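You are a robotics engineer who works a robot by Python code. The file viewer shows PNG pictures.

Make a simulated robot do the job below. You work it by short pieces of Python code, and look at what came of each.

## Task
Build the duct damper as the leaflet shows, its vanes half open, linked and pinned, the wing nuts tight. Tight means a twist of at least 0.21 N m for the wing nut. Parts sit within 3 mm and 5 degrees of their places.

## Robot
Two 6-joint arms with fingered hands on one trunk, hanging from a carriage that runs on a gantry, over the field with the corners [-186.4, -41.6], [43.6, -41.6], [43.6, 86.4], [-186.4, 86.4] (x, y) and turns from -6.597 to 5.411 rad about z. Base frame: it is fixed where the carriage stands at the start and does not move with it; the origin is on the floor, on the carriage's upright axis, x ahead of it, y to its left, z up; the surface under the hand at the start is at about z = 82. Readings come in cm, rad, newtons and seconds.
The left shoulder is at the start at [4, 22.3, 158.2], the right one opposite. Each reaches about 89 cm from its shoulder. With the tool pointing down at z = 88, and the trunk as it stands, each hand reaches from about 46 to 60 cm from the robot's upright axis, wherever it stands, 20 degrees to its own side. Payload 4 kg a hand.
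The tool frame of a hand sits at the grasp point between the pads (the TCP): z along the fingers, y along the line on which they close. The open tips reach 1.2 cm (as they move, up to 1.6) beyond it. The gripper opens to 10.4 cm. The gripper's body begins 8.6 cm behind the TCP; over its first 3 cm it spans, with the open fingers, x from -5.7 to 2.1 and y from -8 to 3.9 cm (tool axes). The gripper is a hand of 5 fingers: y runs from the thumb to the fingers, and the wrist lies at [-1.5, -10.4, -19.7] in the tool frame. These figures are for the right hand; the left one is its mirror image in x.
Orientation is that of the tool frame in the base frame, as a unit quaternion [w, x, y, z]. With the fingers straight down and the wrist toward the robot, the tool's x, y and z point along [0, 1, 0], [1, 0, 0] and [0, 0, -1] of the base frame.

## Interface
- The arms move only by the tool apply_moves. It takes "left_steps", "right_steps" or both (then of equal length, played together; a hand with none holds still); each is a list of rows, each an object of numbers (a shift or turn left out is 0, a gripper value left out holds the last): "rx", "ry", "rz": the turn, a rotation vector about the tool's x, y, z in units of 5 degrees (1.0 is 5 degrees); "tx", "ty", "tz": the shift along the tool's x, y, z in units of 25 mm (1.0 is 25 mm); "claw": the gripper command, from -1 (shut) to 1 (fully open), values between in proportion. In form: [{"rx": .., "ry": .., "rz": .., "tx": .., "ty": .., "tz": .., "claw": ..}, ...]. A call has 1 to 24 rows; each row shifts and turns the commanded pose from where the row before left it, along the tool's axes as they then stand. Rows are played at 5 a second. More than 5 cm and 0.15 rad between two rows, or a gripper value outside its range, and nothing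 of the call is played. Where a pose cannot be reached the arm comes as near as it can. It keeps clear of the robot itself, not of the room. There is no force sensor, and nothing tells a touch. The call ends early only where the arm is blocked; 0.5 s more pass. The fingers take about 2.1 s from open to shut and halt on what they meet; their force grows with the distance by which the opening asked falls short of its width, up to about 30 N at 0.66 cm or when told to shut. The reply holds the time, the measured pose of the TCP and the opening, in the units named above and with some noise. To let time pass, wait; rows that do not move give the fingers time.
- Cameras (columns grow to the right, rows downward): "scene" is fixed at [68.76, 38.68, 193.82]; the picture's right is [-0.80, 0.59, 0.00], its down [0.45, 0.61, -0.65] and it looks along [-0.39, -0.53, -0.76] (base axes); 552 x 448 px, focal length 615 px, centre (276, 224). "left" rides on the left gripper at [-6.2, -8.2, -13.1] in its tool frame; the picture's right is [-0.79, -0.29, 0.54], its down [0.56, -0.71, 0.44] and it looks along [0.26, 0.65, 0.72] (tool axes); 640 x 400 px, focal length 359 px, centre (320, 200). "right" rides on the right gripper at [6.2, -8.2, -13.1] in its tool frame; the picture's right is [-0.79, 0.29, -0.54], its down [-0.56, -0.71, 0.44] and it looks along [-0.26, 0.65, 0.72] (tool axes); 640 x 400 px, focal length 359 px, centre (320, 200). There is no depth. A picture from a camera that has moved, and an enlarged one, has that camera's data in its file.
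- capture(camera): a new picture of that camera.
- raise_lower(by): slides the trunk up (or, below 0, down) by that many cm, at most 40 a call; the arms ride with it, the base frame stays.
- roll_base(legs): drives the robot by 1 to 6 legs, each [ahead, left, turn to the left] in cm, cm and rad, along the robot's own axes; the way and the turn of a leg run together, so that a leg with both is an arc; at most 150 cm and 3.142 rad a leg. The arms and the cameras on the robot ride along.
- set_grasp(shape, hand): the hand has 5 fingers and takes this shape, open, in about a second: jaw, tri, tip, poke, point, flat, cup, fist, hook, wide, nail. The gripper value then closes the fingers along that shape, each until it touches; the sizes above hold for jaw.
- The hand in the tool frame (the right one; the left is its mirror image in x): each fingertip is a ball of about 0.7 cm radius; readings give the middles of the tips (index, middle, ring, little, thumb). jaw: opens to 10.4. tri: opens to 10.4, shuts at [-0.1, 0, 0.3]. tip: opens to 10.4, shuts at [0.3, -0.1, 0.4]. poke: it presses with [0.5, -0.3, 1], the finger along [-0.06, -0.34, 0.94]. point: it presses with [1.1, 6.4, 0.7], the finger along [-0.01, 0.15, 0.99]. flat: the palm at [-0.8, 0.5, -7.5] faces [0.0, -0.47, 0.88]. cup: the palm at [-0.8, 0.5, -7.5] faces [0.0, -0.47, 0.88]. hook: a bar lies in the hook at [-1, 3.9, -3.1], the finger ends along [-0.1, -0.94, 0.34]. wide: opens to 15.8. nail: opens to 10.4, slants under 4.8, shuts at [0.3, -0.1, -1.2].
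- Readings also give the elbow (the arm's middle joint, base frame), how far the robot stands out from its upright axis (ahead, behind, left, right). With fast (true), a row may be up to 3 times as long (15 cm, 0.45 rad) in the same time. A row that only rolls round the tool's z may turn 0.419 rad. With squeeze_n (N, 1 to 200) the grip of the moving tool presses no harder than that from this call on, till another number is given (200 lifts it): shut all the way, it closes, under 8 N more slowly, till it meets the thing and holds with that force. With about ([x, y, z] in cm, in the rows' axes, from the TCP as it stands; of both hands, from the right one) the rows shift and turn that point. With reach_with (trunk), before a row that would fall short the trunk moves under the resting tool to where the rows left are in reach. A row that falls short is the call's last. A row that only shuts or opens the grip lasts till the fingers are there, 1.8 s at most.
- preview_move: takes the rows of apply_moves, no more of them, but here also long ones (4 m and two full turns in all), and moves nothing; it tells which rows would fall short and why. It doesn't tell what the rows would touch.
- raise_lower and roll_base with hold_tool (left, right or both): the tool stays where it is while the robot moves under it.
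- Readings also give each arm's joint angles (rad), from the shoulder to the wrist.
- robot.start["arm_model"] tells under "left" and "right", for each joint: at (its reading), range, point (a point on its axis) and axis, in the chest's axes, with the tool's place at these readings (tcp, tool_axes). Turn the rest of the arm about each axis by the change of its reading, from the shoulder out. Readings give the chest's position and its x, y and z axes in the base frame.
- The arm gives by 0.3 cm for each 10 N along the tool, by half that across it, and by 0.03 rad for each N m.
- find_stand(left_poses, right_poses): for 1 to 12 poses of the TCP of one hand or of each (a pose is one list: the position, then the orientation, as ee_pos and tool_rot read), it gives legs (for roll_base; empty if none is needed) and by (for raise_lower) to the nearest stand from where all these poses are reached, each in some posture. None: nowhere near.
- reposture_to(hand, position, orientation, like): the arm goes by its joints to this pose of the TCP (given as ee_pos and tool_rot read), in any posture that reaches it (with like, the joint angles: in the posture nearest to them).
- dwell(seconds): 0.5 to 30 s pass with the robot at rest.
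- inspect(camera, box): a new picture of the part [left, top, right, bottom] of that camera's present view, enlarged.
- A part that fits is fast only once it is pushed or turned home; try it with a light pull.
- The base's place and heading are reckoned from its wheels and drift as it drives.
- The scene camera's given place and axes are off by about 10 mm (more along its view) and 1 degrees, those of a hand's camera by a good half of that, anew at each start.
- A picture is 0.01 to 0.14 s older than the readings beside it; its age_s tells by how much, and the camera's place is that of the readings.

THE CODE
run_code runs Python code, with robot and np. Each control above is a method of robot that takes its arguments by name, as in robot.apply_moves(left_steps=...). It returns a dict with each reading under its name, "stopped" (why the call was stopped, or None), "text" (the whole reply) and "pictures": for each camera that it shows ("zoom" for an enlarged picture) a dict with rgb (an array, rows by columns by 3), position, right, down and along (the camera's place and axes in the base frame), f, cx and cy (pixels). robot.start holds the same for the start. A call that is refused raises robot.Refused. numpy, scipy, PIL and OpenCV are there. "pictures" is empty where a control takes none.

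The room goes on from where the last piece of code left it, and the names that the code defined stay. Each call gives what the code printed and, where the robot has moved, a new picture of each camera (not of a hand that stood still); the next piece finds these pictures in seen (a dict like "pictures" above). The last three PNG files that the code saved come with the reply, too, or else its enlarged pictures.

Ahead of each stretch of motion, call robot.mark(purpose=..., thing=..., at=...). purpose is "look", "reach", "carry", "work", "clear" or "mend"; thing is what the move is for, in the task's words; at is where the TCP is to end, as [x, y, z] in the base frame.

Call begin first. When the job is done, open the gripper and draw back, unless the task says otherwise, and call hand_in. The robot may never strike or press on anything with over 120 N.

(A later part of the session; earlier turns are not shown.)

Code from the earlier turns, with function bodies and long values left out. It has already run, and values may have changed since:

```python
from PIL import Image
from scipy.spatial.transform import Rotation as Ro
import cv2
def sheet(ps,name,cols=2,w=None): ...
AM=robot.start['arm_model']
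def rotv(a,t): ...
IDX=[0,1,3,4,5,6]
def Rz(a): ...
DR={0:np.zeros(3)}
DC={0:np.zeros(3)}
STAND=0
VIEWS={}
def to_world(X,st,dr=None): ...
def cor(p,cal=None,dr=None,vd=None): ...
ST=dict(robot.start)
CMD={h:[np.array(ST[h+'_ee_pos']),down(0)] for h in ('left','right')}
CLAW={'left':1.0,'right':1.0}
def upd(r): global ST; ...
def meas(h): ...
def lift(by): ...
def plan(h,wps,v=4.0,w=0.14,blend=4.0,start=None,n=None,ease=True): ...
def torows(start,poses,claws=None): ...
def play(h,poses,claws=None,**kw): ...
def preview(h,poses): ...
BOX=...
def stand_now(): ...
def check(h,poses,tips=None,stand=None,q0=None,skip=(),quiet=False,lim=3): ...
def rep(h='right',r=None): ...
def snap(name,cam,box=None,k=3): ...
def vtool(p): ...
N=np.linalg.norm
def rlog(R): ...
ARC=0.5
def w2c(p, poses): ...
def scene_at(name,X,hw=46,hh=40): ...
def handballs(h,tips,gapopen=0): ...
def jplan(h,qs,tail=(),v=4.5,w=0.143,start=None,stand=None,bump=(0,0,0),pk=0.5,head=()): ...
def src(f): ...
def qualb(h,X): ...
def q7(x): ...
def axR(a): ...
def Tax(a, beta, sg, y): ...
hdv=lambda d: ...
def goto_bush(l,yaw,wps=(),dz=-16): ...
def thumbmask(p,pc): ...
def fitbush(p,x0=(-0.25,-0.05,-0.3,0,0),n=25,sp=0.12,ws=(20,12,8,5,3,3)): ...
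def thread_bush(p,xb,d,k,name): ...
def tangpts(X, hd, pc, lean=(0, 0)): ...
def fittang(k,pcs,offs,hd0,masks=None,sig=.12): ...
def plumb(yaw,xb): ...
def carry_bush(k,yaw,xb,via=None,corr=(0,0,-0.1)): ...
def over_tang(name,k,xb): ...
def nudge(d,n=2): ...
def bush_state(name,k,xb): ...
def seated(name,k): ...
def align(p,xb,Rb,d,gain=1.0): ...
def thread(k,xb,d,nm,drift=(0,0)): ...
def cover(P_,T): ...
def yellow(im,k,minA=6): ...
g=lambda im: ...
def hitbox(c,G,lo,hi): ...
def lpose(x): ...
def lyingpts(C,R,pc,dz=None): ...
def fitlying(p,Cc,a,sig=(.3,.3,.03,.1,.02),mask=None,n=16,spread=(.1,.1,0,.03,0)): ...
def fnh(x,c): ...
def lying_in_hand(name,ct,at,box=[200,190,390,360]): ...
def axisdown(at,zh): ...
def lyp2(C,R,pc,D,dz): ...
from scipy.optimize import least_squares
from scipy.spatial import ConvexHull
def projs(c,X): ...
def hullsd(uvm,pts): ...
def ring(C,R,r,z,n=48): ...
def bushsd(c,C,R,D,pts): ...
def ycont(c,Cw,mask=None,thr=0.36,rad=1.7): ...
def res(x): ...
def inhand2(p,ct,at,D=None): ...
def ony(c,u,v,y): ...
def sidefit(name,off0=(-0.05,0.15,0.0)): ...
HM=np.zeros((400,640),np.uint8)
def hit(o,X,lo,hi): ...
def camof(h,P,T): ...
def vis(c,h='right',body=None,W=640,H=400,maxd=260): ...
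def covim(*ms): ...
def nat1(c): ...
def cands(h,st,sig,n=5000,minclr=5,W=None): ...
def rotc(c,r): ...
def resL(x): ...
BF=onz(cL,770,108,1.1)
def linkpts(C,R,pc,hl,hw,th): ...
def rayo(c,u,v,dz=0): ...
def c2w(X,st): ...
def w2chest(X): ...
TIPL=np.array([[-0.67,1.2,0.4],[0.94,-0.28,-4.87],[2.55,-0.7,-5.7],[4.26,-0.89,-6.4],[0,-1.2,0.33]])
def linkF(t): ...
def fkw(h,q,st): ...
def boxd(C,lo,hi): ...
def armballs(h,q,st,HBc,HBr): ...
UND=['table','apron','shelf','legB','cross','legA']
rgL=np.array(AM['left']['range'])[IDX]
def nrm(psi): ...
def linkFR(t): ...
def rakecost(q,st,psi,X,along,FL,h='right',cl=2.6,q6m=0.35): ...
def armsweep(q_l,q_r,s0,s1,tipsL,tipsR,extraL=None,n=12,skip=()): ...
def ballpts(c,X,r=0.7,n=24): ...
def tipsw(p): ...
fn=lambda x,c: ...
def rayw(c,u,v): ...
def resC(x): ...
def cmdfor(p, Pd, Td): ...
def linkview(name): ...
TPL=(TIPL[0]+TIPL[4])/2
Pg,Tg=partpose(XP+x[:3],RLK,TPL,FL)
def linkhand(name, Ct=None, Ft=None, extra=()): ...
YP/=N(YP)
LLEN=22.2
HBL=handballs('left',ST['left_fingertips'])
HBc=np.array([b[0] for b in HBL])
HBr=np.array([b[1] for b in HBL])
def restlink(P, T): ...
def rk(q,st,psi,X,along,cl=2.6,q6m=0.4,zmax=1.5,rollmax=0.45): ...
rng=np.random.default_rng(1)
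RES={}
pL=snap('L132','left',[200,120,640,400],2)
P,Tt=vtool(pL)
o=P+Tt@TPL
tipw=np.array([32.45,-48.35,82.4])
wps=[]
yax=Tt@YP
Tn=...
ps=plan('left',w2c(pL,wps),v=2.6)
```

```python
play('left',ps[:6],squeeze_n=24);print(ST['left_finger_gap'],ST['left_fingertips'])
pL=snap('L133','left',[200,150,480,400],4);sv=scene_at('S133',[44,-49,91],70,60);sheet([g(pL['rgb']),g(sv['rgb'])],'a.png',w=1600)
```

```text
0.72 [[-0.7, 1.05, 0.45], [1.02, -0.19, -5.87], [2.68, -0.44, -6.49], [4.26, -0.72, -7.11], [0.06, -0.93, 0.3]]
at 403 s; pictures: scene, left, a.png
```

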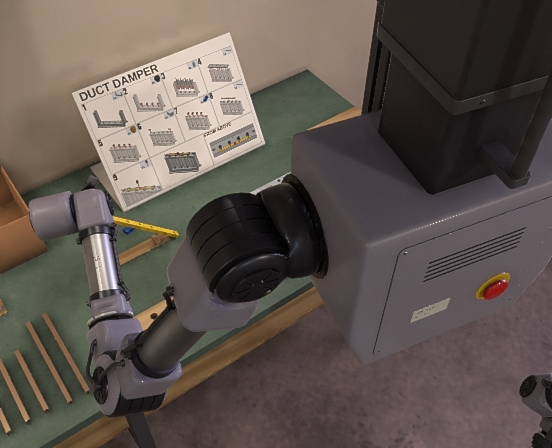

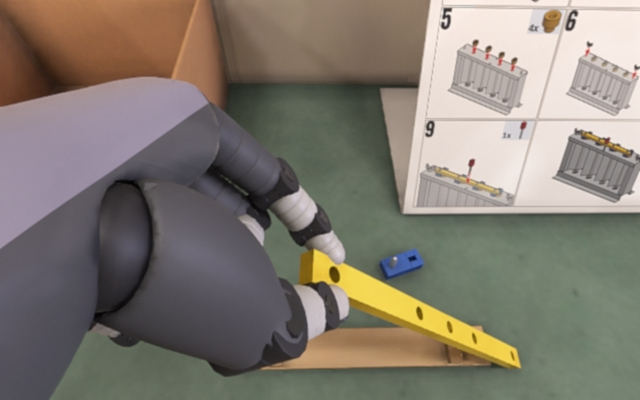

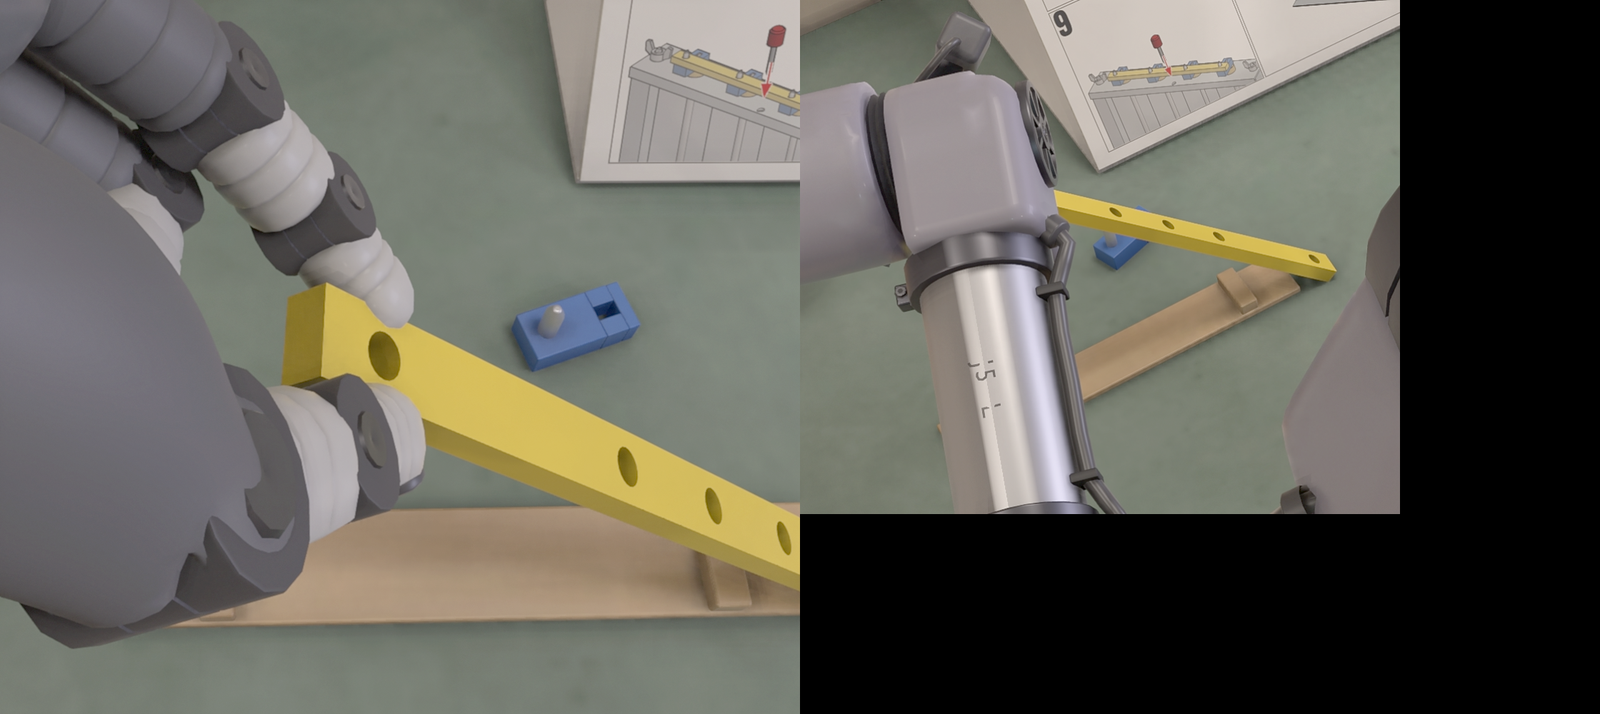

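```python
Pn,Tn_=ps[-1];ps2=plan('left',[ps[7],ps[9],ps[10],(ps[-2][0]+[0.5,0.5,1],Tn_),(np.array([43.,-37,110.5]),Tn_)],v=2.6);check('left',ps2,skip=('link',));t=preview('left',ps2);print(t[:60])
if t.startswith('every'):
    play('left',ps2,squeeze_n=20);print(ST['left_finger_gap'],ST['left_fingertips'],ST['left_joint angles'])
    pL=snap('L134','left',[200,150,480,400],4);sv=scene_at('S134',[42,-38,98],90,80);sheet([g(pL['rgb']),g(sv['rgb'])],'a.png',w=1600)
```

```text
rows 13 ikerr 0.00 maxdq 0.14 qend [ 0.09  0.15  0.    2.43  0.1  -1.87  0.74] min|q6| 1.20 margin 0.08(j4) []
every row is in reach
left fingertips at the last pose, as n
0.78 [[-0.7, 1.05, 0.45], [1.02, -0.19, -5.87], [2.68, -0.44, -6.49], [4.26, -0.72, -7.11], [0.03, -1.09, 0.38]] [0.084, 0.148, 0.0, 2.44, 0.096, -1.864, 0.738]
at 406 s; pictures: scene, left, a.png
```

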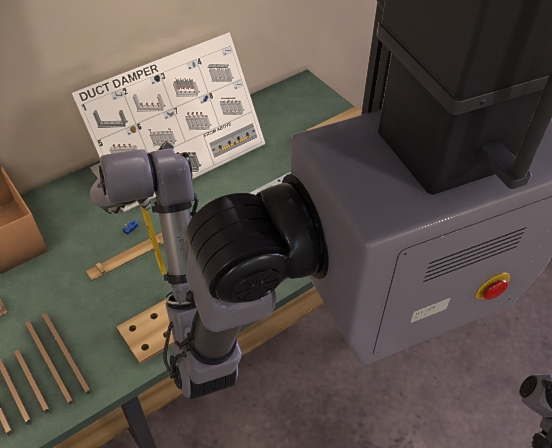

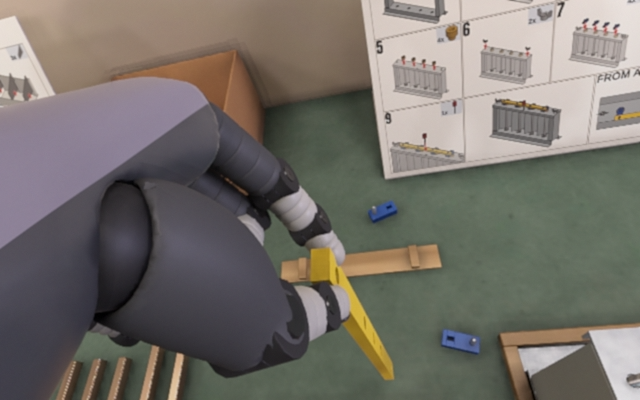

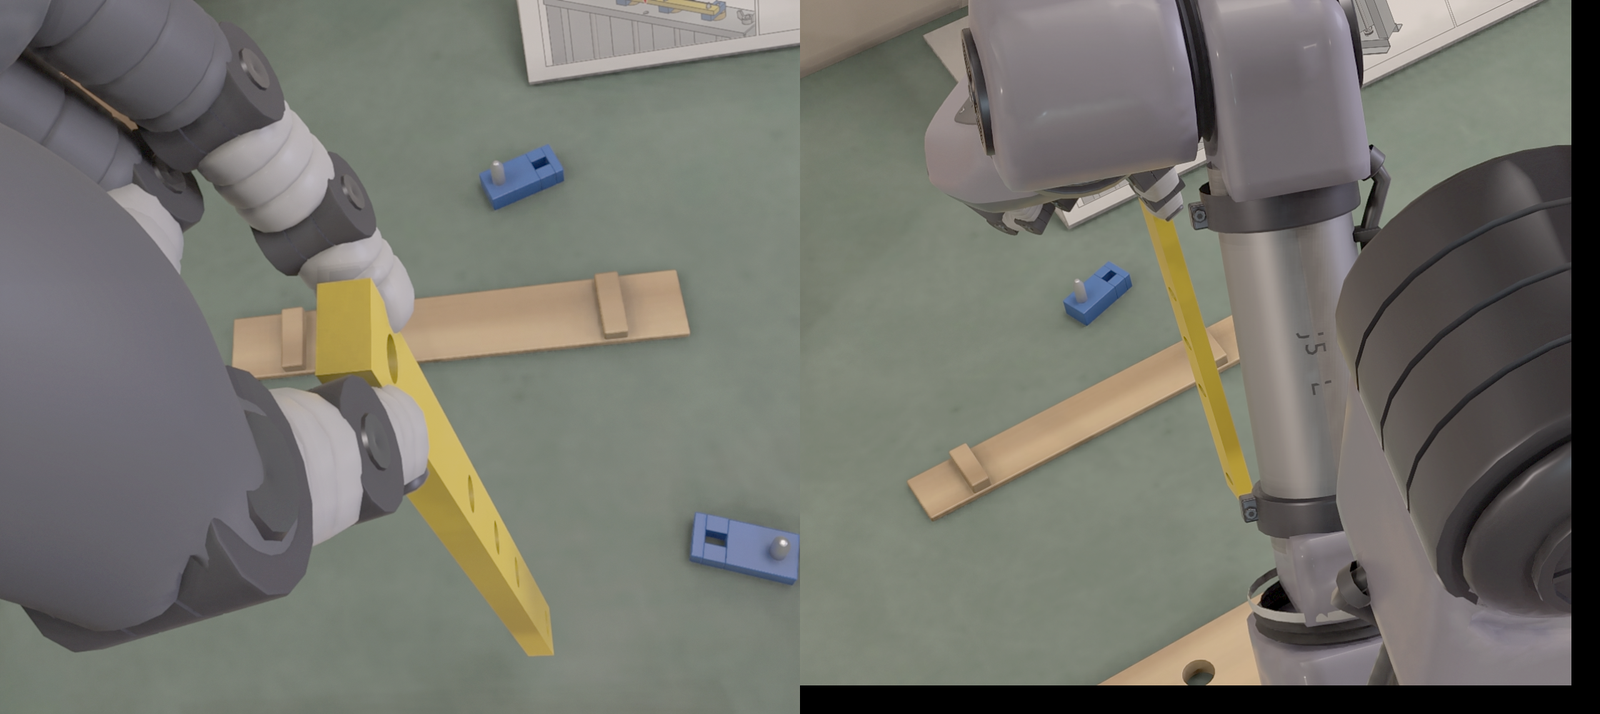

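```python
def ymask(im):
    im=cv2.GaussianBlur(im,(0,0),1).astype(float);R_,G_,B_=im[...,0],im[...,1],im[...,2];return ((G_-B_)/(G_+B_+5)>0.42)&(G_>0.68*R_)&(G_>25)
BXC=np.array([[x,y,z] for x in (-1.42,22.2) for y in (-.71,.71) for z in (-.4,.4)])
def linkset(x):
    F=linkF(x[0])@Ro.from_rotvec(np.radians([x[1],0,x[2]])).as_matrix();return TPL+F@x[3:6],F
def linkpose(p,others=(),t0=None,draw='a.png'):
    P,Tt=vtool(p);cs=[cor(p)]+[cor(o) for o in others];data=[]
    for c in cs:
        m=ymask(c['rgb']);m=cv2.morphologyEx(m.astype(np.uint8),cv2.MORPH_OPEN,np.ones((3,3)));n,lab,st_,_=cv2.connectedComponentsWithStats(m)
        m=(lab==1+st_[1:,4].argmax());yy,xx=np.nonzero(m);pts=np.c_[xx,yy].astype(float);hv=pts[ConvexHull(pts).vertices];data.append((c,m,pts[::max(1,len(pts)//600)],hv))
    def corners(x):
        o,F=linkset(x);return P+(o+BXC@F.T)@Tt.T
    def res(x):
        r=[]
        for c,m,pts,hv in data:
            uv=projs(c,corners(x));d=hullsd(uv,np.r_[pts,hv]);r+=[np.maximum(d[:len(pts)],0)*0.3,np.maximum(d[len(pts):],0)]
            far=uv[4:];H,W=m.shape;ins=(far[:,0]>3)&(far[:,0]<W-3)&(far[:,1]>3)&(far[:,1]<H-3);r+=[np.maximum(hullsd(hv,far),0)*ins*0.7]
        return np.r_[np.concatenate(r),x[1]/6,x[2]/8,x[3]/0.15,x[4]/0.06,x[5]/0.06]
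    best=min((least_squares(res,[t,0,0,0,0,0],loss='soft_l1',f_scale=3,x_scale=[5,5,2,.1,.1,.1],max_nfev=40) for t in ([t0] if t0 else (30,50,70,90,110,130))),key=lambda r:r.cost)
    x=best.x;o,F=linkset(x);a=Tt@F[:,0];print('cost %.0f'%best.cost,'t,roll,yaw',x[:3],'slip',x[3:],'dir',a,'pinch',P+Tt@o,'tip',P+Tt@o+22.2*a)
    ims=[]
    for c,*_ in data:
        im=g(c['rgb']).copy();uv=projs(c,corners(x));cv2.polylines(im,[uv[ConvexHull(uv).vertices].round().astype(np.int32)],True,(255,0,0),1);ims.append(cv2.resize(im,None,fx=700/max(im.shape),fy=700/max(im.shape),interpolation=cv2.INTER_AREA))
    if draw: sheet(ims,draw,cols=len(ims))
    return x
LX=linkpose(pL,[sv])
```

```text
cost 27 t,roll,yaw [107.73   0.39  -0.67] slip [ 0.03  0.03 -0.2 ] dir [-0.04  0.01 -1.  ] pinch [ 42.49 -36.61 110.16] tip [ 41.58 -36.4   87.98]
at 406 s; pictures: a.png
```

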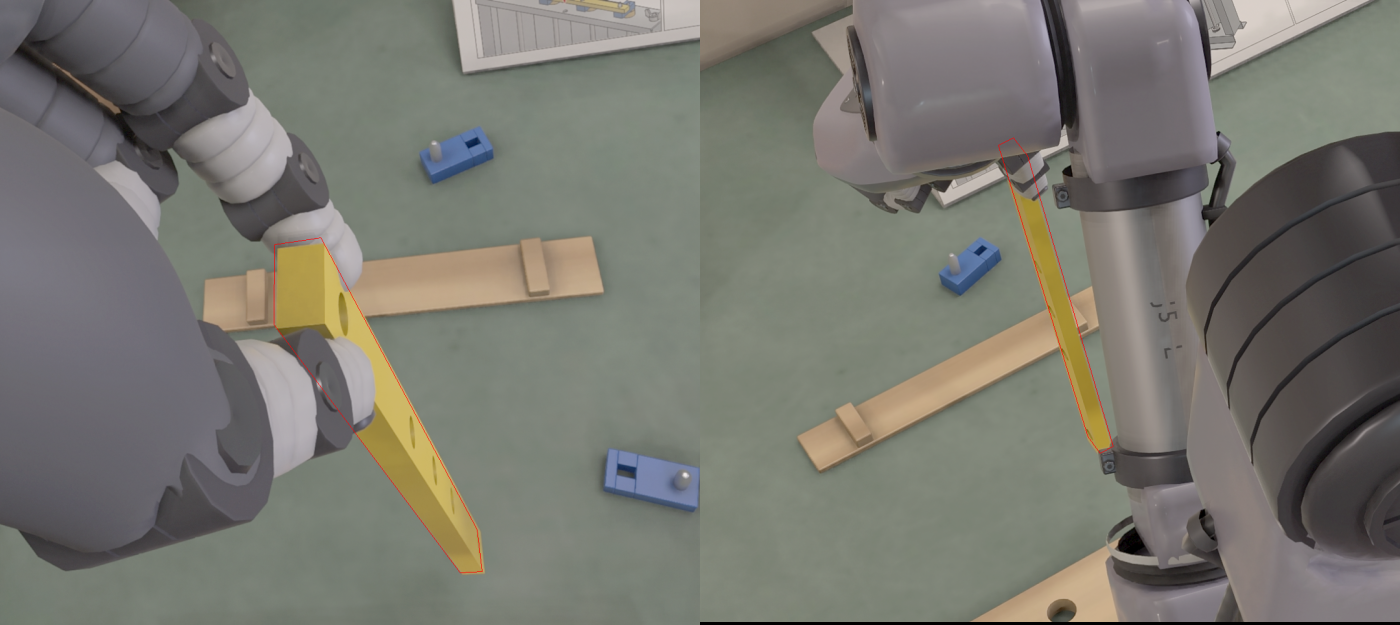

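```python
ql,qr=np.array(ST['left_joint angles']),np.array(ST['right_joint angles']);s1=(35,35,-1.95,139.1);s2=(38,36,-3.6,139.1)
print(armsweep(ql,qr,stand_now(),s1,ST['left_fingertips'],ST['right_fingertips']),armsweep(ql,qr,s1,s2,ST['left_fingertips'],ST['right_fingertips']),armsweep(ql,qr,s2,s2[:3]+(82.9,),ST['left_fingertips'],ST['right_fingertips']))
def roll2(pts):
    global STAND
    x0,y0,h0,z0=stand_now();legs=[];x,y,h_=x0,y0,h0
    for xn,yn,hn in pts:
        dh=hn-h_;d=Rz(-h_-ARC*dh)@np.array([xn-x,yn-y,0])
        if abs(dh)>1e-3: d=d*(dh/2)/np.sin(dh/2)
        legs.append([float(d[0]),float(d[1]),float(dh)]);x,y,h_=xn,yn,hn
    r=upd(robot.roll_base(legs=legs));x1,y1,h1,z1=stand_now();Rr=Rz(h1-h0)
    for h in CMD: CMD[h]=[Rr@(CMD[h][0]-[x0,y0,0])+[x1,y1,0],Rr@CMD[h][1]]
    old=STAND;STAND=max(DR)+1;c=np.array([x1,y1,0.]);DC[STAND]=c;w=to_world(c,old)-c;DR[STAND]=np.array([w[0],w[1],DR[old][2]])
    print('stand',STAND,np.round([x1,y1,h1,z1],3),ST['robot x, y, heading'],r.get('stopped'));return r
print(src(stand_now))
```

```text
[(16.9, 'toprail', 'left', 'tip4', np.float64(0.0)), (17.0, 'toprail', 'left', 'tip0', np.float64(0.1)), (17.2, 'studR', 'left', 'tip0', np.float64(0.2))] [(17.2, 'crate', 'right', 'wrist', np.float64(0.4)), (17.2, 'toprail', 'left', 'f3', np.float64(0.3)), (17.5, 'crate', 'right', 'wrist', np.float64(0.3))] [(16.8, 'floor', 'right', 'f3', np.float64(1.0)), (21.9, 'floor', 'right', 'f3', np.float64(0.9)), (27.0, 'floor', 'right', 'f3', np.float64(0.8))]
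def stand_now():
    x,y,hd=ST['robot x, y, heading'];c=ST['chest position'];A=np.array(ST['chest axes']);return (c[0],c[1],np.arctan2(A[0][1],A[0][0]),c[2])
at 406 s; pictures: none, as the robot has not moved
```

```python
def stand_now():
    x,y,hd=ST['robot x, y, heading'];c=ST['chest position'];A=np.array(ST['chest axes']);a=np.arctan2(A[0][1],A[0][0]);return (c[0],c[1],float(a+2*np.pi*round((hd-a)/2/np.pi)),c[2])
robot.mark(purpose='mend',thing='fallen brass bush, raked out with the link',at=[26.5,-44.0,3.3])
roll2([s1[:3],s2[:3]]);lift(-40);print(ST['trunk travel left (down, up)']);lift(max(ST['trunk travel left (down, up)'][0]+0.1,-20));print(stand_now(),ST['trunk travel left (down, up)'],ST['left_finger_gap'])
pL=snap('L135','left',[200,150,480,400],4);LX=linkpose(pL)
```

```text
stand 8 [ 37.94  36.2    2.69 139.07] [38.06, 35.97, 2.687] None
[-16.3, 63.7]
(38.1, 36.18, 2.6872466858934274, 82.99) [-0.1, 79.9] 0.84
cost 1 t,roll,yaw [94.82  1.96 -9.23] slip [ 0.01 -0.04 -0.05] dir [ 0.21  0.22 -0.95] pinch [-12.67  30.37  54.12] tip [-7.94 35.15 32.97]
at 420 s; pictures: scene, right, left, a.png
```

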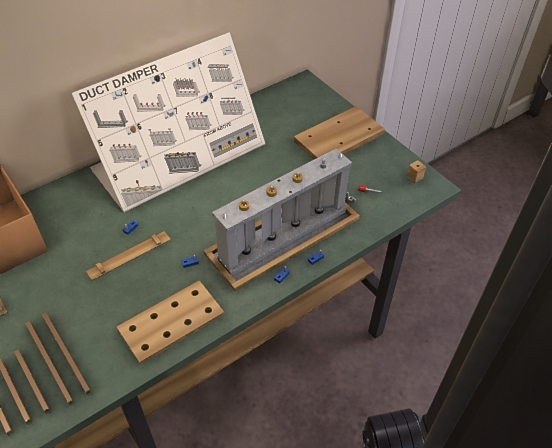

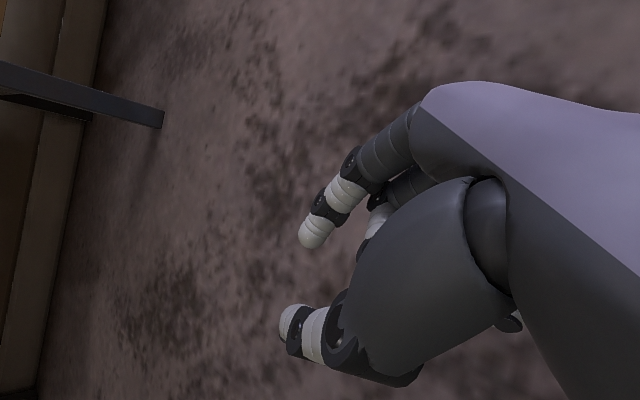

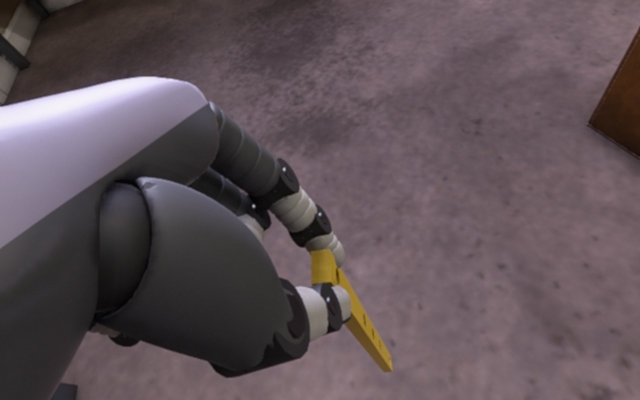

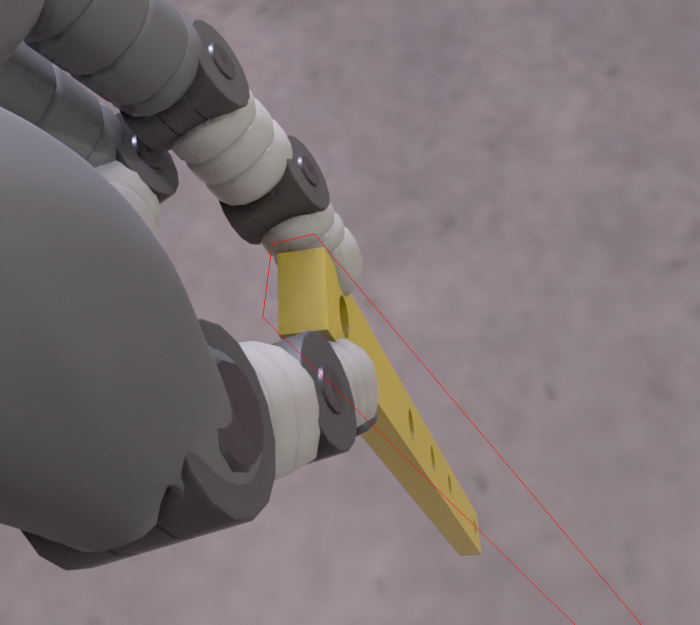

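```python
def stand_now():
    c=ST['chest position'];A=np.array(ST['chest axes']);a=np.arctan2(A[0][1],A[0][0]);return (c[0],c[1],float(a-2*np.pi*(a>1.58)),c[2])
def linkpose(p,others=(),x0=None,draw='a.png',farin=(True,True)):
    P,Tt=vtool(p);cs=[cor(p)]+[cor(o) for o in others];data=[]
    for c in cs:
        m=ymask(c['rgb']);m=cv2.morphologyEx(m.astype(np.uint8),cv2.MORPH_OPEN,np.ones((3,3)));n,lab,st_,_=cv2.connectedComponentsWithStats(m)
        m=np.isin(lab,1+np.nonzero(st_[1:,4]>0.15*st_[1:,4].max())[0]);yy,xx=np.nonzero(m);pts=np.c_[xx,yy].astype(float);hv=pts[ConvexHull(pts).vertices];data.append((c,m,pts[::max(1,len(pts)//600)],hv))
    def corners(x):
        o,F=linkset(x);return P+(o+BXC@F.T)@Tt.T
    def res(x):
        r=[]
        for (c,m,pts,hv),fi in zip(data,farin):
            uv=projs(c,corners(x));d=hullsd(uv,np.r_[pts,hv]);r+=[np.maximum(d[:len(pts)],0)*0.3,np.maximum(d[len(pts):],0)]
            if fi: r+=[np.maximum(hullsd(hv,uv[4:]),0)*0.7]
            if c is cs[0]: r+=[np.maximum(hullsd(hv,uv[2:4]),0)*0.7]
        return np.r_[np.concatenate(r),x[1]/6,x[2]/8,x[3]/0.3,x[4]/0.06,x[5]/0.1]
    best=least_squares(res,x0,loss='soft_l1',f_scale=3,x_scale=[5,5,2,.1,.1,.1],max_nfev=60)
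    x=best.x;o,F=linkset(x);a=Tt@F[:,0];print('cost %.0f'%best.cost,'t,roll,yaw',x[:3],'slip',x[3:],'dir',a,'pinch',P+Tt@o,'tip',P+Tt@o+22.2*a)
    ims=[]
    for c,*_ in data:
        im=g(c['rgb']).copy();uv=projs(c,corners(x));cv2.polylines(im,[uv[ConvexHull(uv).vertices].round().astype(np.int32)],True,(255,0,0),1);ims.append(cv2.resize(im,None,fx=700/max(im.shape),fy=700/max(im.shape),interpolation=cv2.INTER_AREA))
    if draw: sheet(ims,draw,cols=len(ims))
    return x
linkpose(VIEWS['L134'],x0=[107,0,0,0,0,-.1]);LX=linkpose(pL,x0=[107,0,0,0,0,-.1])
a_=cv2.resize(g(VIEWS['L134']['rgb'])[300:750,350:700],None,fx=1.5,fy=1.5);b_=cv2.resize(g(pL['rgb'])[300:750,350:700],None,fx=1.5,fy=1.5);sheet([a_,b_],'b.png');print(pL['tips'])
```

```text
cost 9 t,roll,yaw [107.73   0.98  -0.57] slip [ 0.16 -0.01 -0.19] dir [-0.04  0.01 -1.  ] pinch [ 42.48 -36.58 110.04] tip [ 41.56 -36.41  87.86]
cost 44 t,roll,yaw [109.76   1.62   6.4 ] slip [ 0.11 -0.   -0.19] dir [-0.11  0.03 -0.99] pinch [-12.76  30.24  54.03] tip [-15.17  31.01  31.98]
[[-0.64  0.99  0.4 ]
 [ 1.02 -0.19 -5.87]
 [ 2.68 -0.44 -6.49]
 [ 4.26 -0.72 -7.11]
 [ 0.04 -1.08  0.34]]
at 420 s; pictures: a.png, b.png
```

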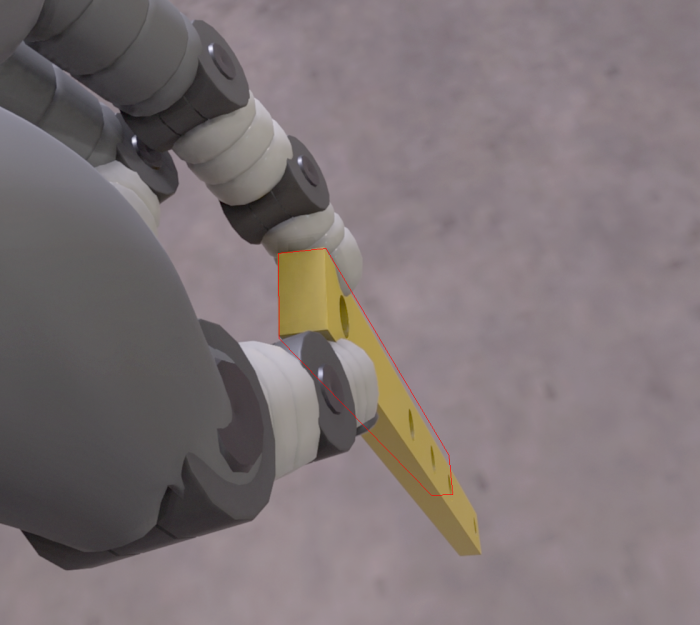

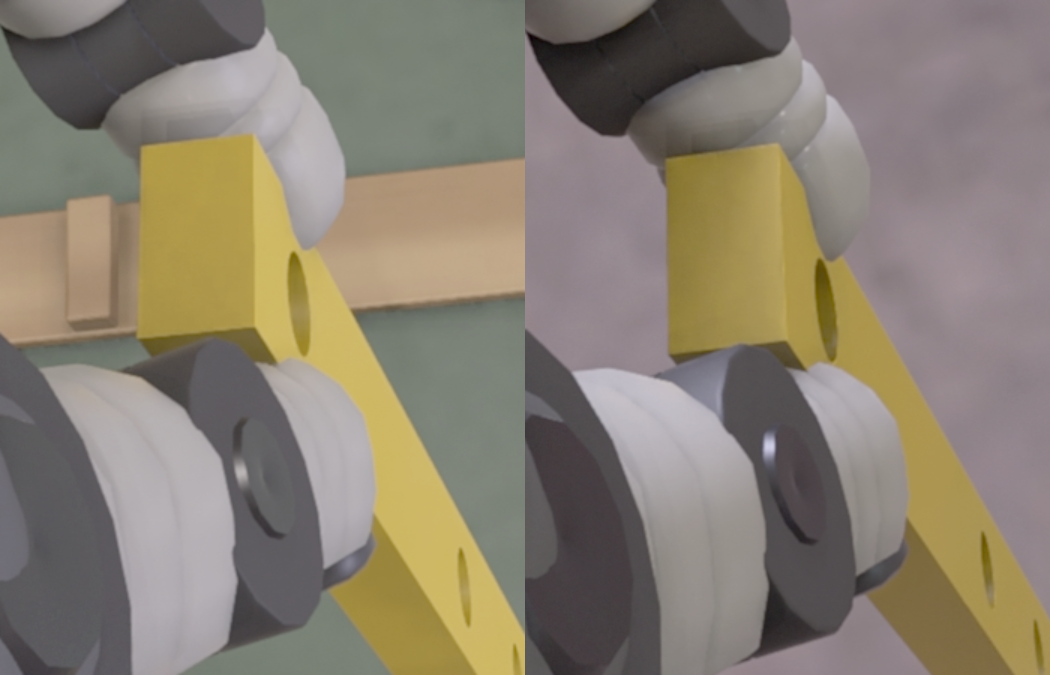

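```python
def ymask(im):
    im=cv2.GaussianBlur(im,(0,0),1).astype(float);R_,G_,B_=im[...,0],im[...,1],im[...,2];return ((G_-B_)/(G_+B_+5)>0.3)&(G_>0.68*R_)&(G_>20)
LX=linkpose(pL,x0=[107,0,0,0,0,-.1]);s2=stand_now();print(s2)
STF=(37.5,11.3,s2[2],s2[3])
def inview(c,X,h='right',mar=25):
    uv=projs(c,X);z=(np.atleast_2d(X)-c['position'])@c['along'];ok=(z>1)&(uv[:,0]>mar)&(uv[:,0]<640-mar)&(uv[:,1]>mar)&(uv[:,1]<400-mar)
    u=uv[:,0].clip(0,639).astype(int);v=uv[:,1].clip(0,399).astype(int);return ok&(HM[v,u if h=='right' else 639-u]==0)
TP_=np.array([BF,[30,-45,2],[15,-64,0],[8,-35,1],[2,-20,1]]);q0=np.array(ST['right_joint angles']);rg=np.array(AM['right']['range']);out=[]
for i in range(60000):
    q=q7([rng.uniform(-0.3,0.8),rng.uniform(-0.05,0.3),rng.uniform(0.6,1.8),rng.uniform(-1.5,2.7),rng.uniform(-1.8,-0.4),rng.uniform(-2.8,2.8)])
    P,T,_=fkw('right',q,STF);c=camof('right',P,T)
    if c['position'][0]>16 or c['position'][2]>42 or c['position'][2]<18 or P[2]<10: continue
    if not inview(c,TP_).all(): continue
    P2,T2,_=fkw('right',q,s2)
    if not inview(camof('right',P2,T2),BF).all(): continue
    out.append((np.degrees(N(rlog(T2@CMD['right'][1].T)))/8+N(P2-CMD['right'][0])/4.5+N(c['position']-BF)/5,q,P,c['position']))
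out.sort(key=lambda o:o[0]);print(len(out))
for o in out[:6]: print(round(o[0],1),o[1],o[2],o[3])
```

```text
cost 7 t,roll,yaw [107.73   1.07   1.13] slip [ 0.2  -0.02 -0.2 ] dir [-0.01  0.05 -1.  ] pinch [-12.73  30.23  53.93] tip [-12.99  31.27  31.75]
(38.1, 36.18, -3.595938621286159, 82.99)
95
35.2 [ 0.19 -0.02  0.    0.88  0.96 -1.52 -0.55] [15.21 29.35 17.75] [15.72 39.53 30.92]
35.3 [-0.1  -0.03  0.    1.33  1.04 -1.56  0.24] [17.18 24.91 23.14] [15.98 37.57 33.89]
35.4 [ 0.14  0.01  0.    1.03  1.02 -1.54 -0.19] [13.75 30.54 20.6 ] [13.52 41.42 33.21]
35.5 [ 0.01 -0.    0.    1.14  0.78 -1.75  0.36] [22.96 29.31 19.84] [15.64 40.09 30.2 ]
35.7 [ 0.28  0.08  0.    0.65  1.13 -1.66 -0.24] [17.93 32.25 20.78] [15.41 45.35 30.75]
36.1 [ 0.17 -0.03  0.    1.18  0.93 -1.67 -0.05] [10.48 31.16 25.31] [ 9.38 41.58 38.26]
at 420 s; pictures: a.png
```

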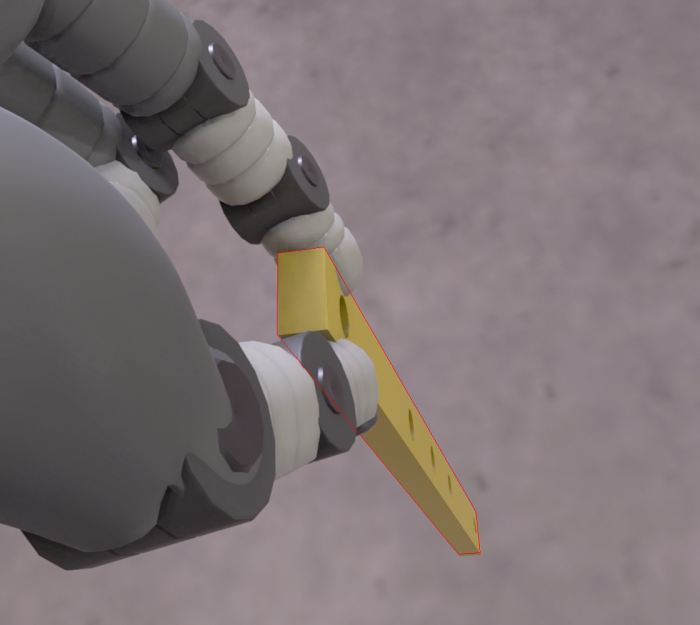

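```python
SIDE=1
def restlink(P,T):
    o=P+T@TPL;y=T@YP;dn=np.array([0,0,-1.])+y*y[2];k=N(dn);dn/=k;hz=np.cross(dn,y)*SIDE
    s=np.clip((o[2]-0.55)/LLEN/k,-1,1);return o,dn*s+hz*np.sqrt(1-s*s),y
for SIDE,rm in ((1,0.1),(-1,0.5),(-1,0.3)):
  for hd in (-3.6,-3.1,-2.4):
    best=None;ps_=np.radians(-118);X=np.r_[BF[:2],1.3]-nrm(ps_)*2.3
    for i in range(6):
        sd_=np.r_[rng.uniform(-.4,.1),.25,.45,rng.uniform(-1.5,1.5),-.4,rng.uniform(-2.8,2.8)]
        f=lambda x:np.r_[rk(q7(x[:6]),(x[6],x[7],hd,83.0),ps_,X,x[8],cl=2.3,q6m=0.3,zmax=1.3,rollmax=rm)[0],(x[8]-14)*0.15]
        r_=least_squares(f,np.r_[sd_,min(30+22*np.sin(hd),42),12,17],bounds=(np.r_[rgL[:,0]+.1,-20,0,10],np.r_[rgL[:,1]-.1,43,30,23]),max_nfev=70)
        if best is None or r_.cost<best.cost: best=r_
    x=best.x;RES[(SIDE,rm,hd)]=x;o=rk(q7(x[:6]),(x[6],x[7],hd,83.0),ps_,X,x[8]);print(SIDE,hd,'cost %.2f'%best.cost,x,'clr',o[1][:3],'fl %.1f'%o[2],o[3],'roll %.2f t %.0f'%o[5:])
```

```text
1 -3.6 cost 0.06 [-0.37  0.27  0.42  0.11 -0.6  -2.77 36.6  11.22 16.32] clr [ 2.29 10.11  2.3 ] fl 2.5 [ 26.69 -43.75   3.41] roll -0.10 t 35
1 -3.1 cost 0.08 [-0.23  0.3   0.42 -0.28 -0.59 -2.9  25.19 14.61 16.58] clr [ 2.29 10.41  2.3 ] fl 2.7 [ 26.8  -43.53   3.55] roll -0.10 t 36
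1 -2.4 cost 0.23 [-0.06  0.21  0.4  -1.   -0.49 -2.9  10.22 10.45 18.17] clr [ 2.27 11.37  2.24] fl 2.7 [ 27.52 -42.06   3.58] roll -0.10 t 39
-1 -3.6 cost 3.03 [-0.39  0.51  0.4   2.22 -0.17 -1.93 42.61 18.99 22.56] clr [ 6.71 12.5   2.03] fl 1.7 [ 28.73 -36.92   3.03] roll -0.54 t 162
-1 -3.1 cost 3.10 [-0.11  0.45  0.55  1.63 -0.08 -2.03 40.78 18.38 19.49] clr [ 4.17 11.14  2.04] fl 1.1 [ 28.16 -40.19   2.38] roll -0.50 t 150
-1 -2.4 cost 0.54 [ 0.09  0.05  0.75  0.45 -0.27 -1.73 35.68 10.4  20.42] clr [ 2.3  11.57  2.24] fl 2.9 [ 28.45 -39.99   4.17] roll -0.50 t 142
-1 -3.6 cost 9.55 [-0.53  0.47  0.69  2.28 -0.07 -1.78 42.91 14.91 22.98] clr [3.06 8.42 1.78] fl 1.0 [ 27.72 -35.22   2.19] roll -0.41 t 167
-1 -3.1 cost 3.31 [-0.3   0.46  0.78  1.74 -0.14 -1.85 38.64 16.61 22.69] clr [2.51 9.48 2.02] fl 1.0 [ 28.74 -36.72   2.12] roll -0.33 t 159
-1 -2.4 cost 0.80 [ 0.14  0.06  0.78  1.   -0.33 -2.14 42.89 10.6  22.26] clr [ 2.3  11.16  2.27] fl 4.2 [ 29.12 -38.67   5.34] roll -0.31 t 136
at 420 s; pictures: none, as the robot has not moved
```

```python
SIDE=1
def solvekey(qp,st,o=None,psi=None,X=None,along=None,roll=(-0.12,0.12),cl=2.3,zmax=1.3,wreg=0.6,oz=None):
    def f(x):
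        q=q7(x);P,T,C,r=armballs('left',q,st,HBc,HBr);oo,a,y=restlink(P,T);dm=np.array([(boxd(C,*BOX[k])-r).min() for k in UND]);fl=(C[:,2]-r).min()
        hy=np.arctan2(y[1],y[0])-np.pi/2;R_=[]
        if o is not None: R_+=list((oo-o)*2)+[np.degrees((hy-psi+np.pi)%(2*np.pi)-np.pi)/2]
        else: pt=oo+a*along;R_+=list((pt-X)[:2]*2)+[max(pt[2]-zmax,0)*8,np.degrees((np.arctan2(a[1],a[0])-psi+np.pi)%(2*np.pi)-np.pi)/2]
        if oz is not None: R_+=[(oo[2]-oz)*0.7]
        return np.r_[R_,np.maximum(cl-dm,0)*4,max(1.3-fl,0)*4,max(0.42-q[3],0)*20,max(0.42+q[5],0)*20,max(0.05-q[1],0)*10,max(roll[0]-y[2],0)*30,max(y[2]-roll[1],0)*30,(x-qp[IDX])*wreg]
    r_=least_squares(f,np.clip(qp[IDX],rgL[:,0]+.101,rgL[:,1]-.101),bounds=(rgL[:,0]+.1,rgL[:,1]-.1),max_nfev=120);q=q7(r_.x)
    P,T,C,r=armballs('left',q,st,HBc,HBr);oo,a,y=restlink(P,T);dm=np.array([(boxd(C,*BOX[k])-r).min() for k in UND])
    print('err %.2f'%N(r_.fun[:4]),q,'o',oo.round(1),'tip',(oo+a*LLEN).round(1),'psi %.0f roll %.2f clr %.1f(%s) fl %.1f lean %.0f'%(np.degrees(np.arctan2(y[1],y[0]))-90,y[2],dm.min(),UND[dm.argmin()],(C[:,2]-r).min(),np.degrees(np.arctan2(*((T.T@np.array([0,0,-1.]))@linkF(0)[:,[2,0]]*[-1,1])))%360-90))
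    return q
STF=(36.8,11.3,s2[2],s2[3]);rad=np.radians
def hv(psi): return np.array([np.cos(psi),np.sin(psi),0])
qK1=solvekey(q7(RES[(1,0.1,-3.6)][:6]),STF,psi=rad(-118),X=np.r_[BF[:2],0]-nrm(rad(-118))*2.5,along=16.8)
print('insert');q=qK1;QI=[]
for tipxy,ps_ in (((21.8,-54),-116),((25,-46),-112),((27,-39),-108)):
    q=solvekey(q,STF,psi=rad(ps_),X=np.r_[tipxy,0],along=22.2,oz=3.6,cl=3);QI.append(q)
print('lay');A=np.array([27+s2[0]-STF[0],-39+s2[1]-STF[1],0.55]);QD=[]
for sl in (25,45,68,90):
    q=solvekey(q,s2,o=A+22.2*(-hv(rad(-108))*np.cos(rad(sl))+[0,0,np.sin(rad(sl))]),psi=rad(-108),cl=3,roll=(-0.04,0.04));QD.append(q)
print('sweep');q=qK1;QS=[]
for s_,ps_,al in ((0,-118,17.2),(4,-128,18),(8,-140,18.5),(13,-152,18.5),(19,-158,18),(30,-158,17),(45,-158,17)):
    q=solvekey(q,STF,psi=rad(ps_),X=np.r_[BF[:2],0]+hv(rad(112))*s_-nrm(rad(ps_))*1.8,along=al,oz=3.3);QS.append(q)
```

```text
err 0.00 [-0.37  0.27  0.    0.42  0.1  -0.6  -2.77] o [ 27.1 -43.4   3.3] tip [ 16.8 -62.9   0.6] psi -117 roll -0.10 clr 2.3(table) fl 2.4 lean 27
insert
err 0.00 [-0.41  0.13  0.    0.65 -0.03 -1.   -2.7 ] o [ 31.4 -34.2   3.6] tip [ 21.8 -54.    0.6] psi -117 roll 0.12 clr 3.3(table) fl 2.6 lean 23
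err 0.00 [-0.46  0.05  0.    0.86  0.04 -1.17 -2.72] o [ 33.2 -25.6   3.6] tip [ 25.  -46.    0.6] psi -113 roll 0.12 clr 3.7(table) fl 2.7 lean 16
err 0.01 [-0.46  0.04  0.    0.98  0.31 -1.3  -2.9 ] o [ 33.8 -18.1   3.6] tip [ 27.  -39.    0.6] psi -109 roll 0.12 clr 3.8(table) fl 2.7 lean 0
lay
err 0.01 [-0.71  0.08  0.    1.45  0.31 -1.42 -2.8 ] o [34.5  5.   9.9] tip [ 28.7 -14.2   0.6] psi -108 roll 0.04 clr 25.3(table) fl 9.1 lean 3
err 0.00 [-0.86  0.15  0.    1.72  0.27 -1.53 -2.67] o [33.2  0.8 16.2] tip [ 28.9 -14.3   0.6] psi -108 roll 0.04 clr 21.6(table) fl 15.4 lean 10
err 0.00 [-0.97  0.28  0.    1.84  0.21 -1.57 -2.48] o [30.9 -6.2 21.1] tip [ 29.1 -14.3   0.6] psi -108 roll 0.04 clr 16.8(table) fl 20.3 lean 23
err 0.00 [-0.98  0.41  0.    1.76  0.19 -1.52 -2.33] o [ 28.3 -14.1  22.7] tip [ 29.1 -14.4   0.6] psi -108 roll 0.04 clr 13.4(table) fl 21.9 lean 35
sweep
err 0.00 [-0.36  0.27  0.    0.44  0.09 -0.66 -2.76] o [ 26.7 -42.8   3.3] tip [ 16.3 -62.2   0.6] psi -117 roll -0.07 clr 2.4(table) fl 2.4 lean 27
err 0.00 [-0.39  0.22  0.    0.51 -0.07 -0.77 -2.85] o [ 28.  -40.3   3.3] tip [ 14.4 -57.7   0.6] psi -128 roll 0.04 clr 2.7(table) fl 2.5 lean 22
err 0.00 [-0.45  0.18  0.    0.54 -0.25 -0.75 -2.9 ] o [ 29.3 -39.2   3.3] tip [ 12.4 -53.3   0.6] psi -141 roll 0.08 clr 2.7(table) fl 2.4 lean 18
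err 0.00 [-0.49  0.15  0.    0.56 -0.46 -0.71 -2.9 ] o [ 29.2 -37.9   3.3] tip [  9.8 -48.3   0.6] psi -153 roll 0.08 clr 2.7(table) fl 2.4 lean 16
err 0.00 [-0.52  0.11  0.    0.66 -0.58 -0.75 -2.9 ] o [ 27.2 -34.4   3.3] tip [  6.8 -42.6   0.6] psi -158 roll 0.06 clr 2.9(table) fl 2.5 lean 17
err 0.04 [-0.54  0.02  0.    0.91 -0.6  -0.79 -2.9 ] o [ 22.1 -24.6   3.3] tip [  1.7 -32.8   0.6] psi -157 roll -0.12 clr 3.5(table) fl 2.4 lean 21
err 0.19 [-0.34 -0.16  0.    0.85 -0.73 -0.98 -2.9 ] o [ 16.5 -10.7   3. ] tip [ -4.  -18.9   0.6] psi -157 roll -0.12 clr 4.9(table) fl 2.1 lean 21
at 420 s; pictures: none, as the robot has not moved
```

```python
ql=np.array(ST['left_joint angles']);P,T,_=fkw('left',ql,s2);o0=P+T@TPL;y=T@YP;ps0=np.degrees(np.arctan2(y[1],y[0]))-90;print(o0,ps0)
oD=A+[0,0,22.2+2.5];QW=[ql];q=ql
for s in (0.2,0.4,0.6,0.8):
    qg_=ql*(1-s)+QD[-1]*s;P,T,_=fkw('left',qg_,s2);og=o0*(1-s)+oD*s+np.array([-4,-6,4])*np.sin(np.pi*s)
    q=solvekey(qg_,s2,o=og,psi=rad(ps0+(-108-ps0)*s),roll=(-0.1,0.1),wreg=1.5);QW.append(q)
QW.append(solvekey(QD[-1],s2,o=oD,psi=rad(-108),roll=(-0.03,0.03)))
pl=jplan('left',QW,w=0.147);check('left',pl);print(preview('left',pl)[:150])
qR=np.array([0.14,-0.06,0,1.03,1.02,-1.54,-0.19]);qr=np.array(ST['right_joint angles'])
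pr=jplan('right',[qr,(qr+qR)/2+[0,0.08,0,0.25,0,0,0],qR]);check('right',pr);print(preview('right',pr)[:150],np.array([a for a,b in pr])[::3].round(0).tolist())
```

```text
[-12.44  30.29  54.16] 76.70937581574734
err 0.57 [-0.71 -0.01  0.    2.41 -0.8  -0.57 -0.01] o [-6.8 17.7 50.6] tip [-8.3 19.6 28.6] psi 39 roll 0.11 clr 26.6(table) fl 48.5 lean -52
err 0.19 [-0.16  1.09  0.    1.48  2.1  -1.89 -0.26] o [ 0.   6.8 46.4] tip [ 0.1  4.6 24.3] psi 3 roll -0.10 clr 7.9(table) fl 41.0 lean 74
err 0.13 [-0.46  1.11  0.    1.79  1.69 -1.91 -0.8 ] o [ 8.2 -2.1 40.6] tip [ 6.9 -3.9 18.5] psi -34 roll -0.10 clr 5.6(table) fl 36.7 lean 62
err 0.11 [-0.81  0.83  0.    2.03  0.9  -1.91 -1.35] o [17.8 -8.8 33.3] tip [15.7 -9.5 11.3] psi -71 roll -0.10 clr 8.5(table) fl 30.4 lean 54
err 0.00 [-1.04  0.42  0.    1.85  0.16 -1.56 -2.27] o [ 28.3 -14.1  25.2] tip [ 28.9 -14.3   3.1] psi -108 roll 0.03 clr 11.8(table) fl 24.1 lean 38
rows 42 ikerr 0.01 maxdq 0.20 qend [-1.04  0.42  0.    1.85  0.16 -1.56 -2.27] min|q6| 0.63 margin 0.08(j4) []
every row is in reach
left fingertips at the last pose, as now bent (base frame): [[29.4, -14.3, 24.9], [29.1, -9.2, 29.1], [28.9, -7.5, 28.6], [28.6,
rows 16 ikerr 0.00 maxdq 0.13 qend [ 0.14 -0.06  0.    1.03  1.02 -1.54 -0.19] min|q6| 1.26 margin 0.16(j1) []
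every row is in reach
right fingertips at the last pose, as now bent (base frame): [[10.2, 50.4, 21.9], [11.1, 56.2, 22.6], [11.6, 57.5, 21.5], [12.1, [[68.0, 39.0, 21.0], [57.0, 44.0, 17.0], [45.0, 49.0, 16.0], [33.0, 53.0, 17.0], [20.0, 55.0, 19.0], [12.0, 51.0, 22.0]]
at 420 s; pictures: scene
```

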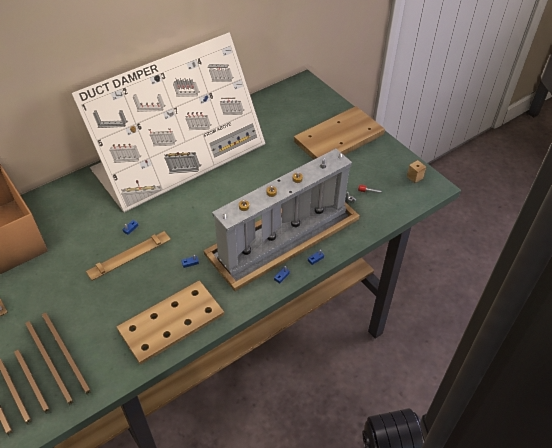

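```python
def hangpath(qa,qb,st,n=6,tilt=0.25,zmin=25,cl=5,boxes=UND):
    def full(x): return np.r_[[qa[IDX]],x.reshape(-1,6),[qb[IDX]]]
    def f(x):
        Q=full(x);r=[(np.diff(Q,2,axis=0)*3).ravel(),np.diff(Q,axis=0).ravel()*0.7]
        for q in Q[1:-1]:
            P,T,C,rr=armballs('left',q7(q),st,HBc,HBr);y=T@YP;dm=min((boxd(C,*BOX[k])-rr).min() for k in boxes)
            r.append([max(abs(y[2])-tilt,0)*10,max(zmin-P[2],0)*0.5,max(cl-dm,0)*0.5,max(0.5+q[4],0)*10,max(T[2,2]+0.45,0)*10,max(0.08-q[1],0)*10])
        return np.concatenate(r)
    x0=np.linspace(qa[IDX],qb[IDX],n+2)[1:-1].ravel();r_=least_squares(f,np.clip(x0,np.tile(rgL[:,0]+.101,n),np.tile(rgL[:,1]-.101,n)),bounds=(np.tile(rgL[:,0]+.1,n),np.tile(rgL[:,1]-.1,n)),max_nfev=40)
    Q=[q7(q) for q in full(r_.x)]
    for q in Q:
        P,T,_=fkw('left',q,st);print(q,P.round(0),'tilt %.2f'%(T@YP)[2],'z %.2f'%T[2,2])
    return Q
QW=hangpath(ql,QW[-1],s2);pl=jplan('left',QW,w=0.147);check('left',pl);print(preview('left',pl)[:150])
```

```text
[ 0.08  0.15  0.    2.44  0.1  -1.86  0.74] [-12.  30.  54.] tilt 0.00 z -0.94
[-0.1   0.11  0.    2.41  0.26 -1.83  0.29] [-5. 30. 46.] tilt -0.16 z -0.96
[-0.28  0.08  0.    2.38  0.4  -1.8  -0.16] [ 3. 29. 39.] tilt -0.24 z -0.93
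[-0.47  0.08  0.    2.32  0.49 -1.78 -0.6 ] [11. 25. 33.] tilt -0.25 z -0.91
[-0.64  0.12  0.    2.25  0.5  -1.75 -1.03] [18. 19. 29.] tilt -0.25 z -0.89
[-0.8   0.2   0.    2.14  0.42 -1.72 -1.45] [24.  9. 26.] tilt -0.25 z -0.84
[-0.94  0.32  0.    2.01  0.3  -1.66 -1.86] [27. -3. 25.] tilt -0.17 z -0.79
[-1.04  0.42  0.    1.85  0.16 -1.56 -2.27] [ 28. -14.  25.] tilt 0.03 z -0.79
rows 24 ikerr 0.00 maxdq 0.16 qend [-1.04  0.42  0.    1.85  0.16 -1.56 -2.27] min|q6| 1.56 margin 0.09(j4) []
every row is in reach
left fingertips at the last pose, as now bent (base frame): [[29.4, -14.4, 24.9], [29.1, -9.2, 29.1], [28.9, -7.5, 28.6], [28.7,
at 420 s; pictures: scene
```

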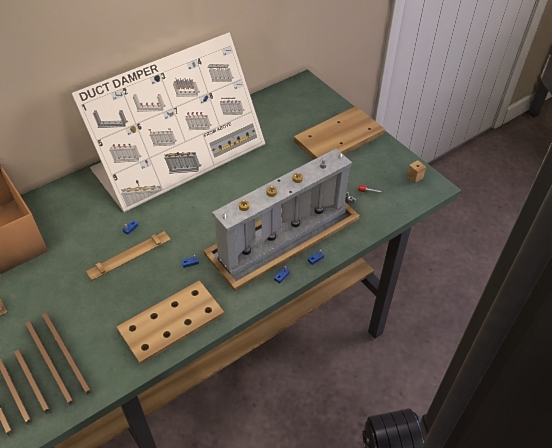

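```python
def play2(pl,pr,cl=None,cr=None,**kw):
    n=max(len(pl),len(pr));pl=list(pl)+[pl[-1]]*(n-len(pl));pr=list(pr)+[pr[-1]]*(n-len(pr))
    for i in range(0,n,24):
        a,b=pl[i:i+24],pr[i:i+24]
        r=upd(robot.apply_moves(left_steps=torows(CMD['left'],a,None if cl is None else [cl]*len(a)),right_steps=torows(CMD['right'],b,None if cr is None else [cr]*len(b)),**kw))
        if r.get('stopped'):
            print(r['text'][:600]);CMD['left']=list(meas('left'));CMD['right']=list(meas('right'));raise RuntimeError('stopped')
        CMD['left']=[np.array(a[-1][0]),np.array(a[-1][1])];CMD['right']=[np.array(b[-1][0]),np.array(b[-1][1])]
    if cl is not None: CLAW['left']=cl
    if cr is not None: CLAW['right']=cr
play2(pl,pr);rep();print(ST['left_finger_gap'],ST['left_joint angles'],meas('left')[0]-CMD['left'][0])
p=snap('R136','right',[0,0,640,400],3);Image.fromarray(g(p['rgb'])).save('b.png');print(yellow(p['rgb'],3)[:10])
pL=snap('L136','left',[200,150,480,400],4);LX=linkpose(pL,x0=[125,0,0,0.2,0,-.2],farin=(False,))
```

```text
right t 424.8 P [12.28 51.59 22.29] dP [-0.15  0.2   0.48] dR [ 0.16  0.27 -0.71] gap 2.77 q [ 0.12 -0.06  0.    1.08  1.02 -1.54 -0.16]
0.85 [-1.04, 0.417, 0.0, 1.84, 0.15, -1.552, -2.274] [ 0.06 -0.03 -0.18]
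[(110, 257, 394), (68, 327, 12233)]
cost 13 t,roll,yaw [119.84   9.65   1.  ] slip [ 0.31 -0.04 -0.3 ] dir [-0.   -0.14 -0.99] pinch [ 28.36 -13.68  24.69] tip [ 28.36 -16.84   2.72]
at 425 s; pictures: scene, right, left, b.png, a.png
```

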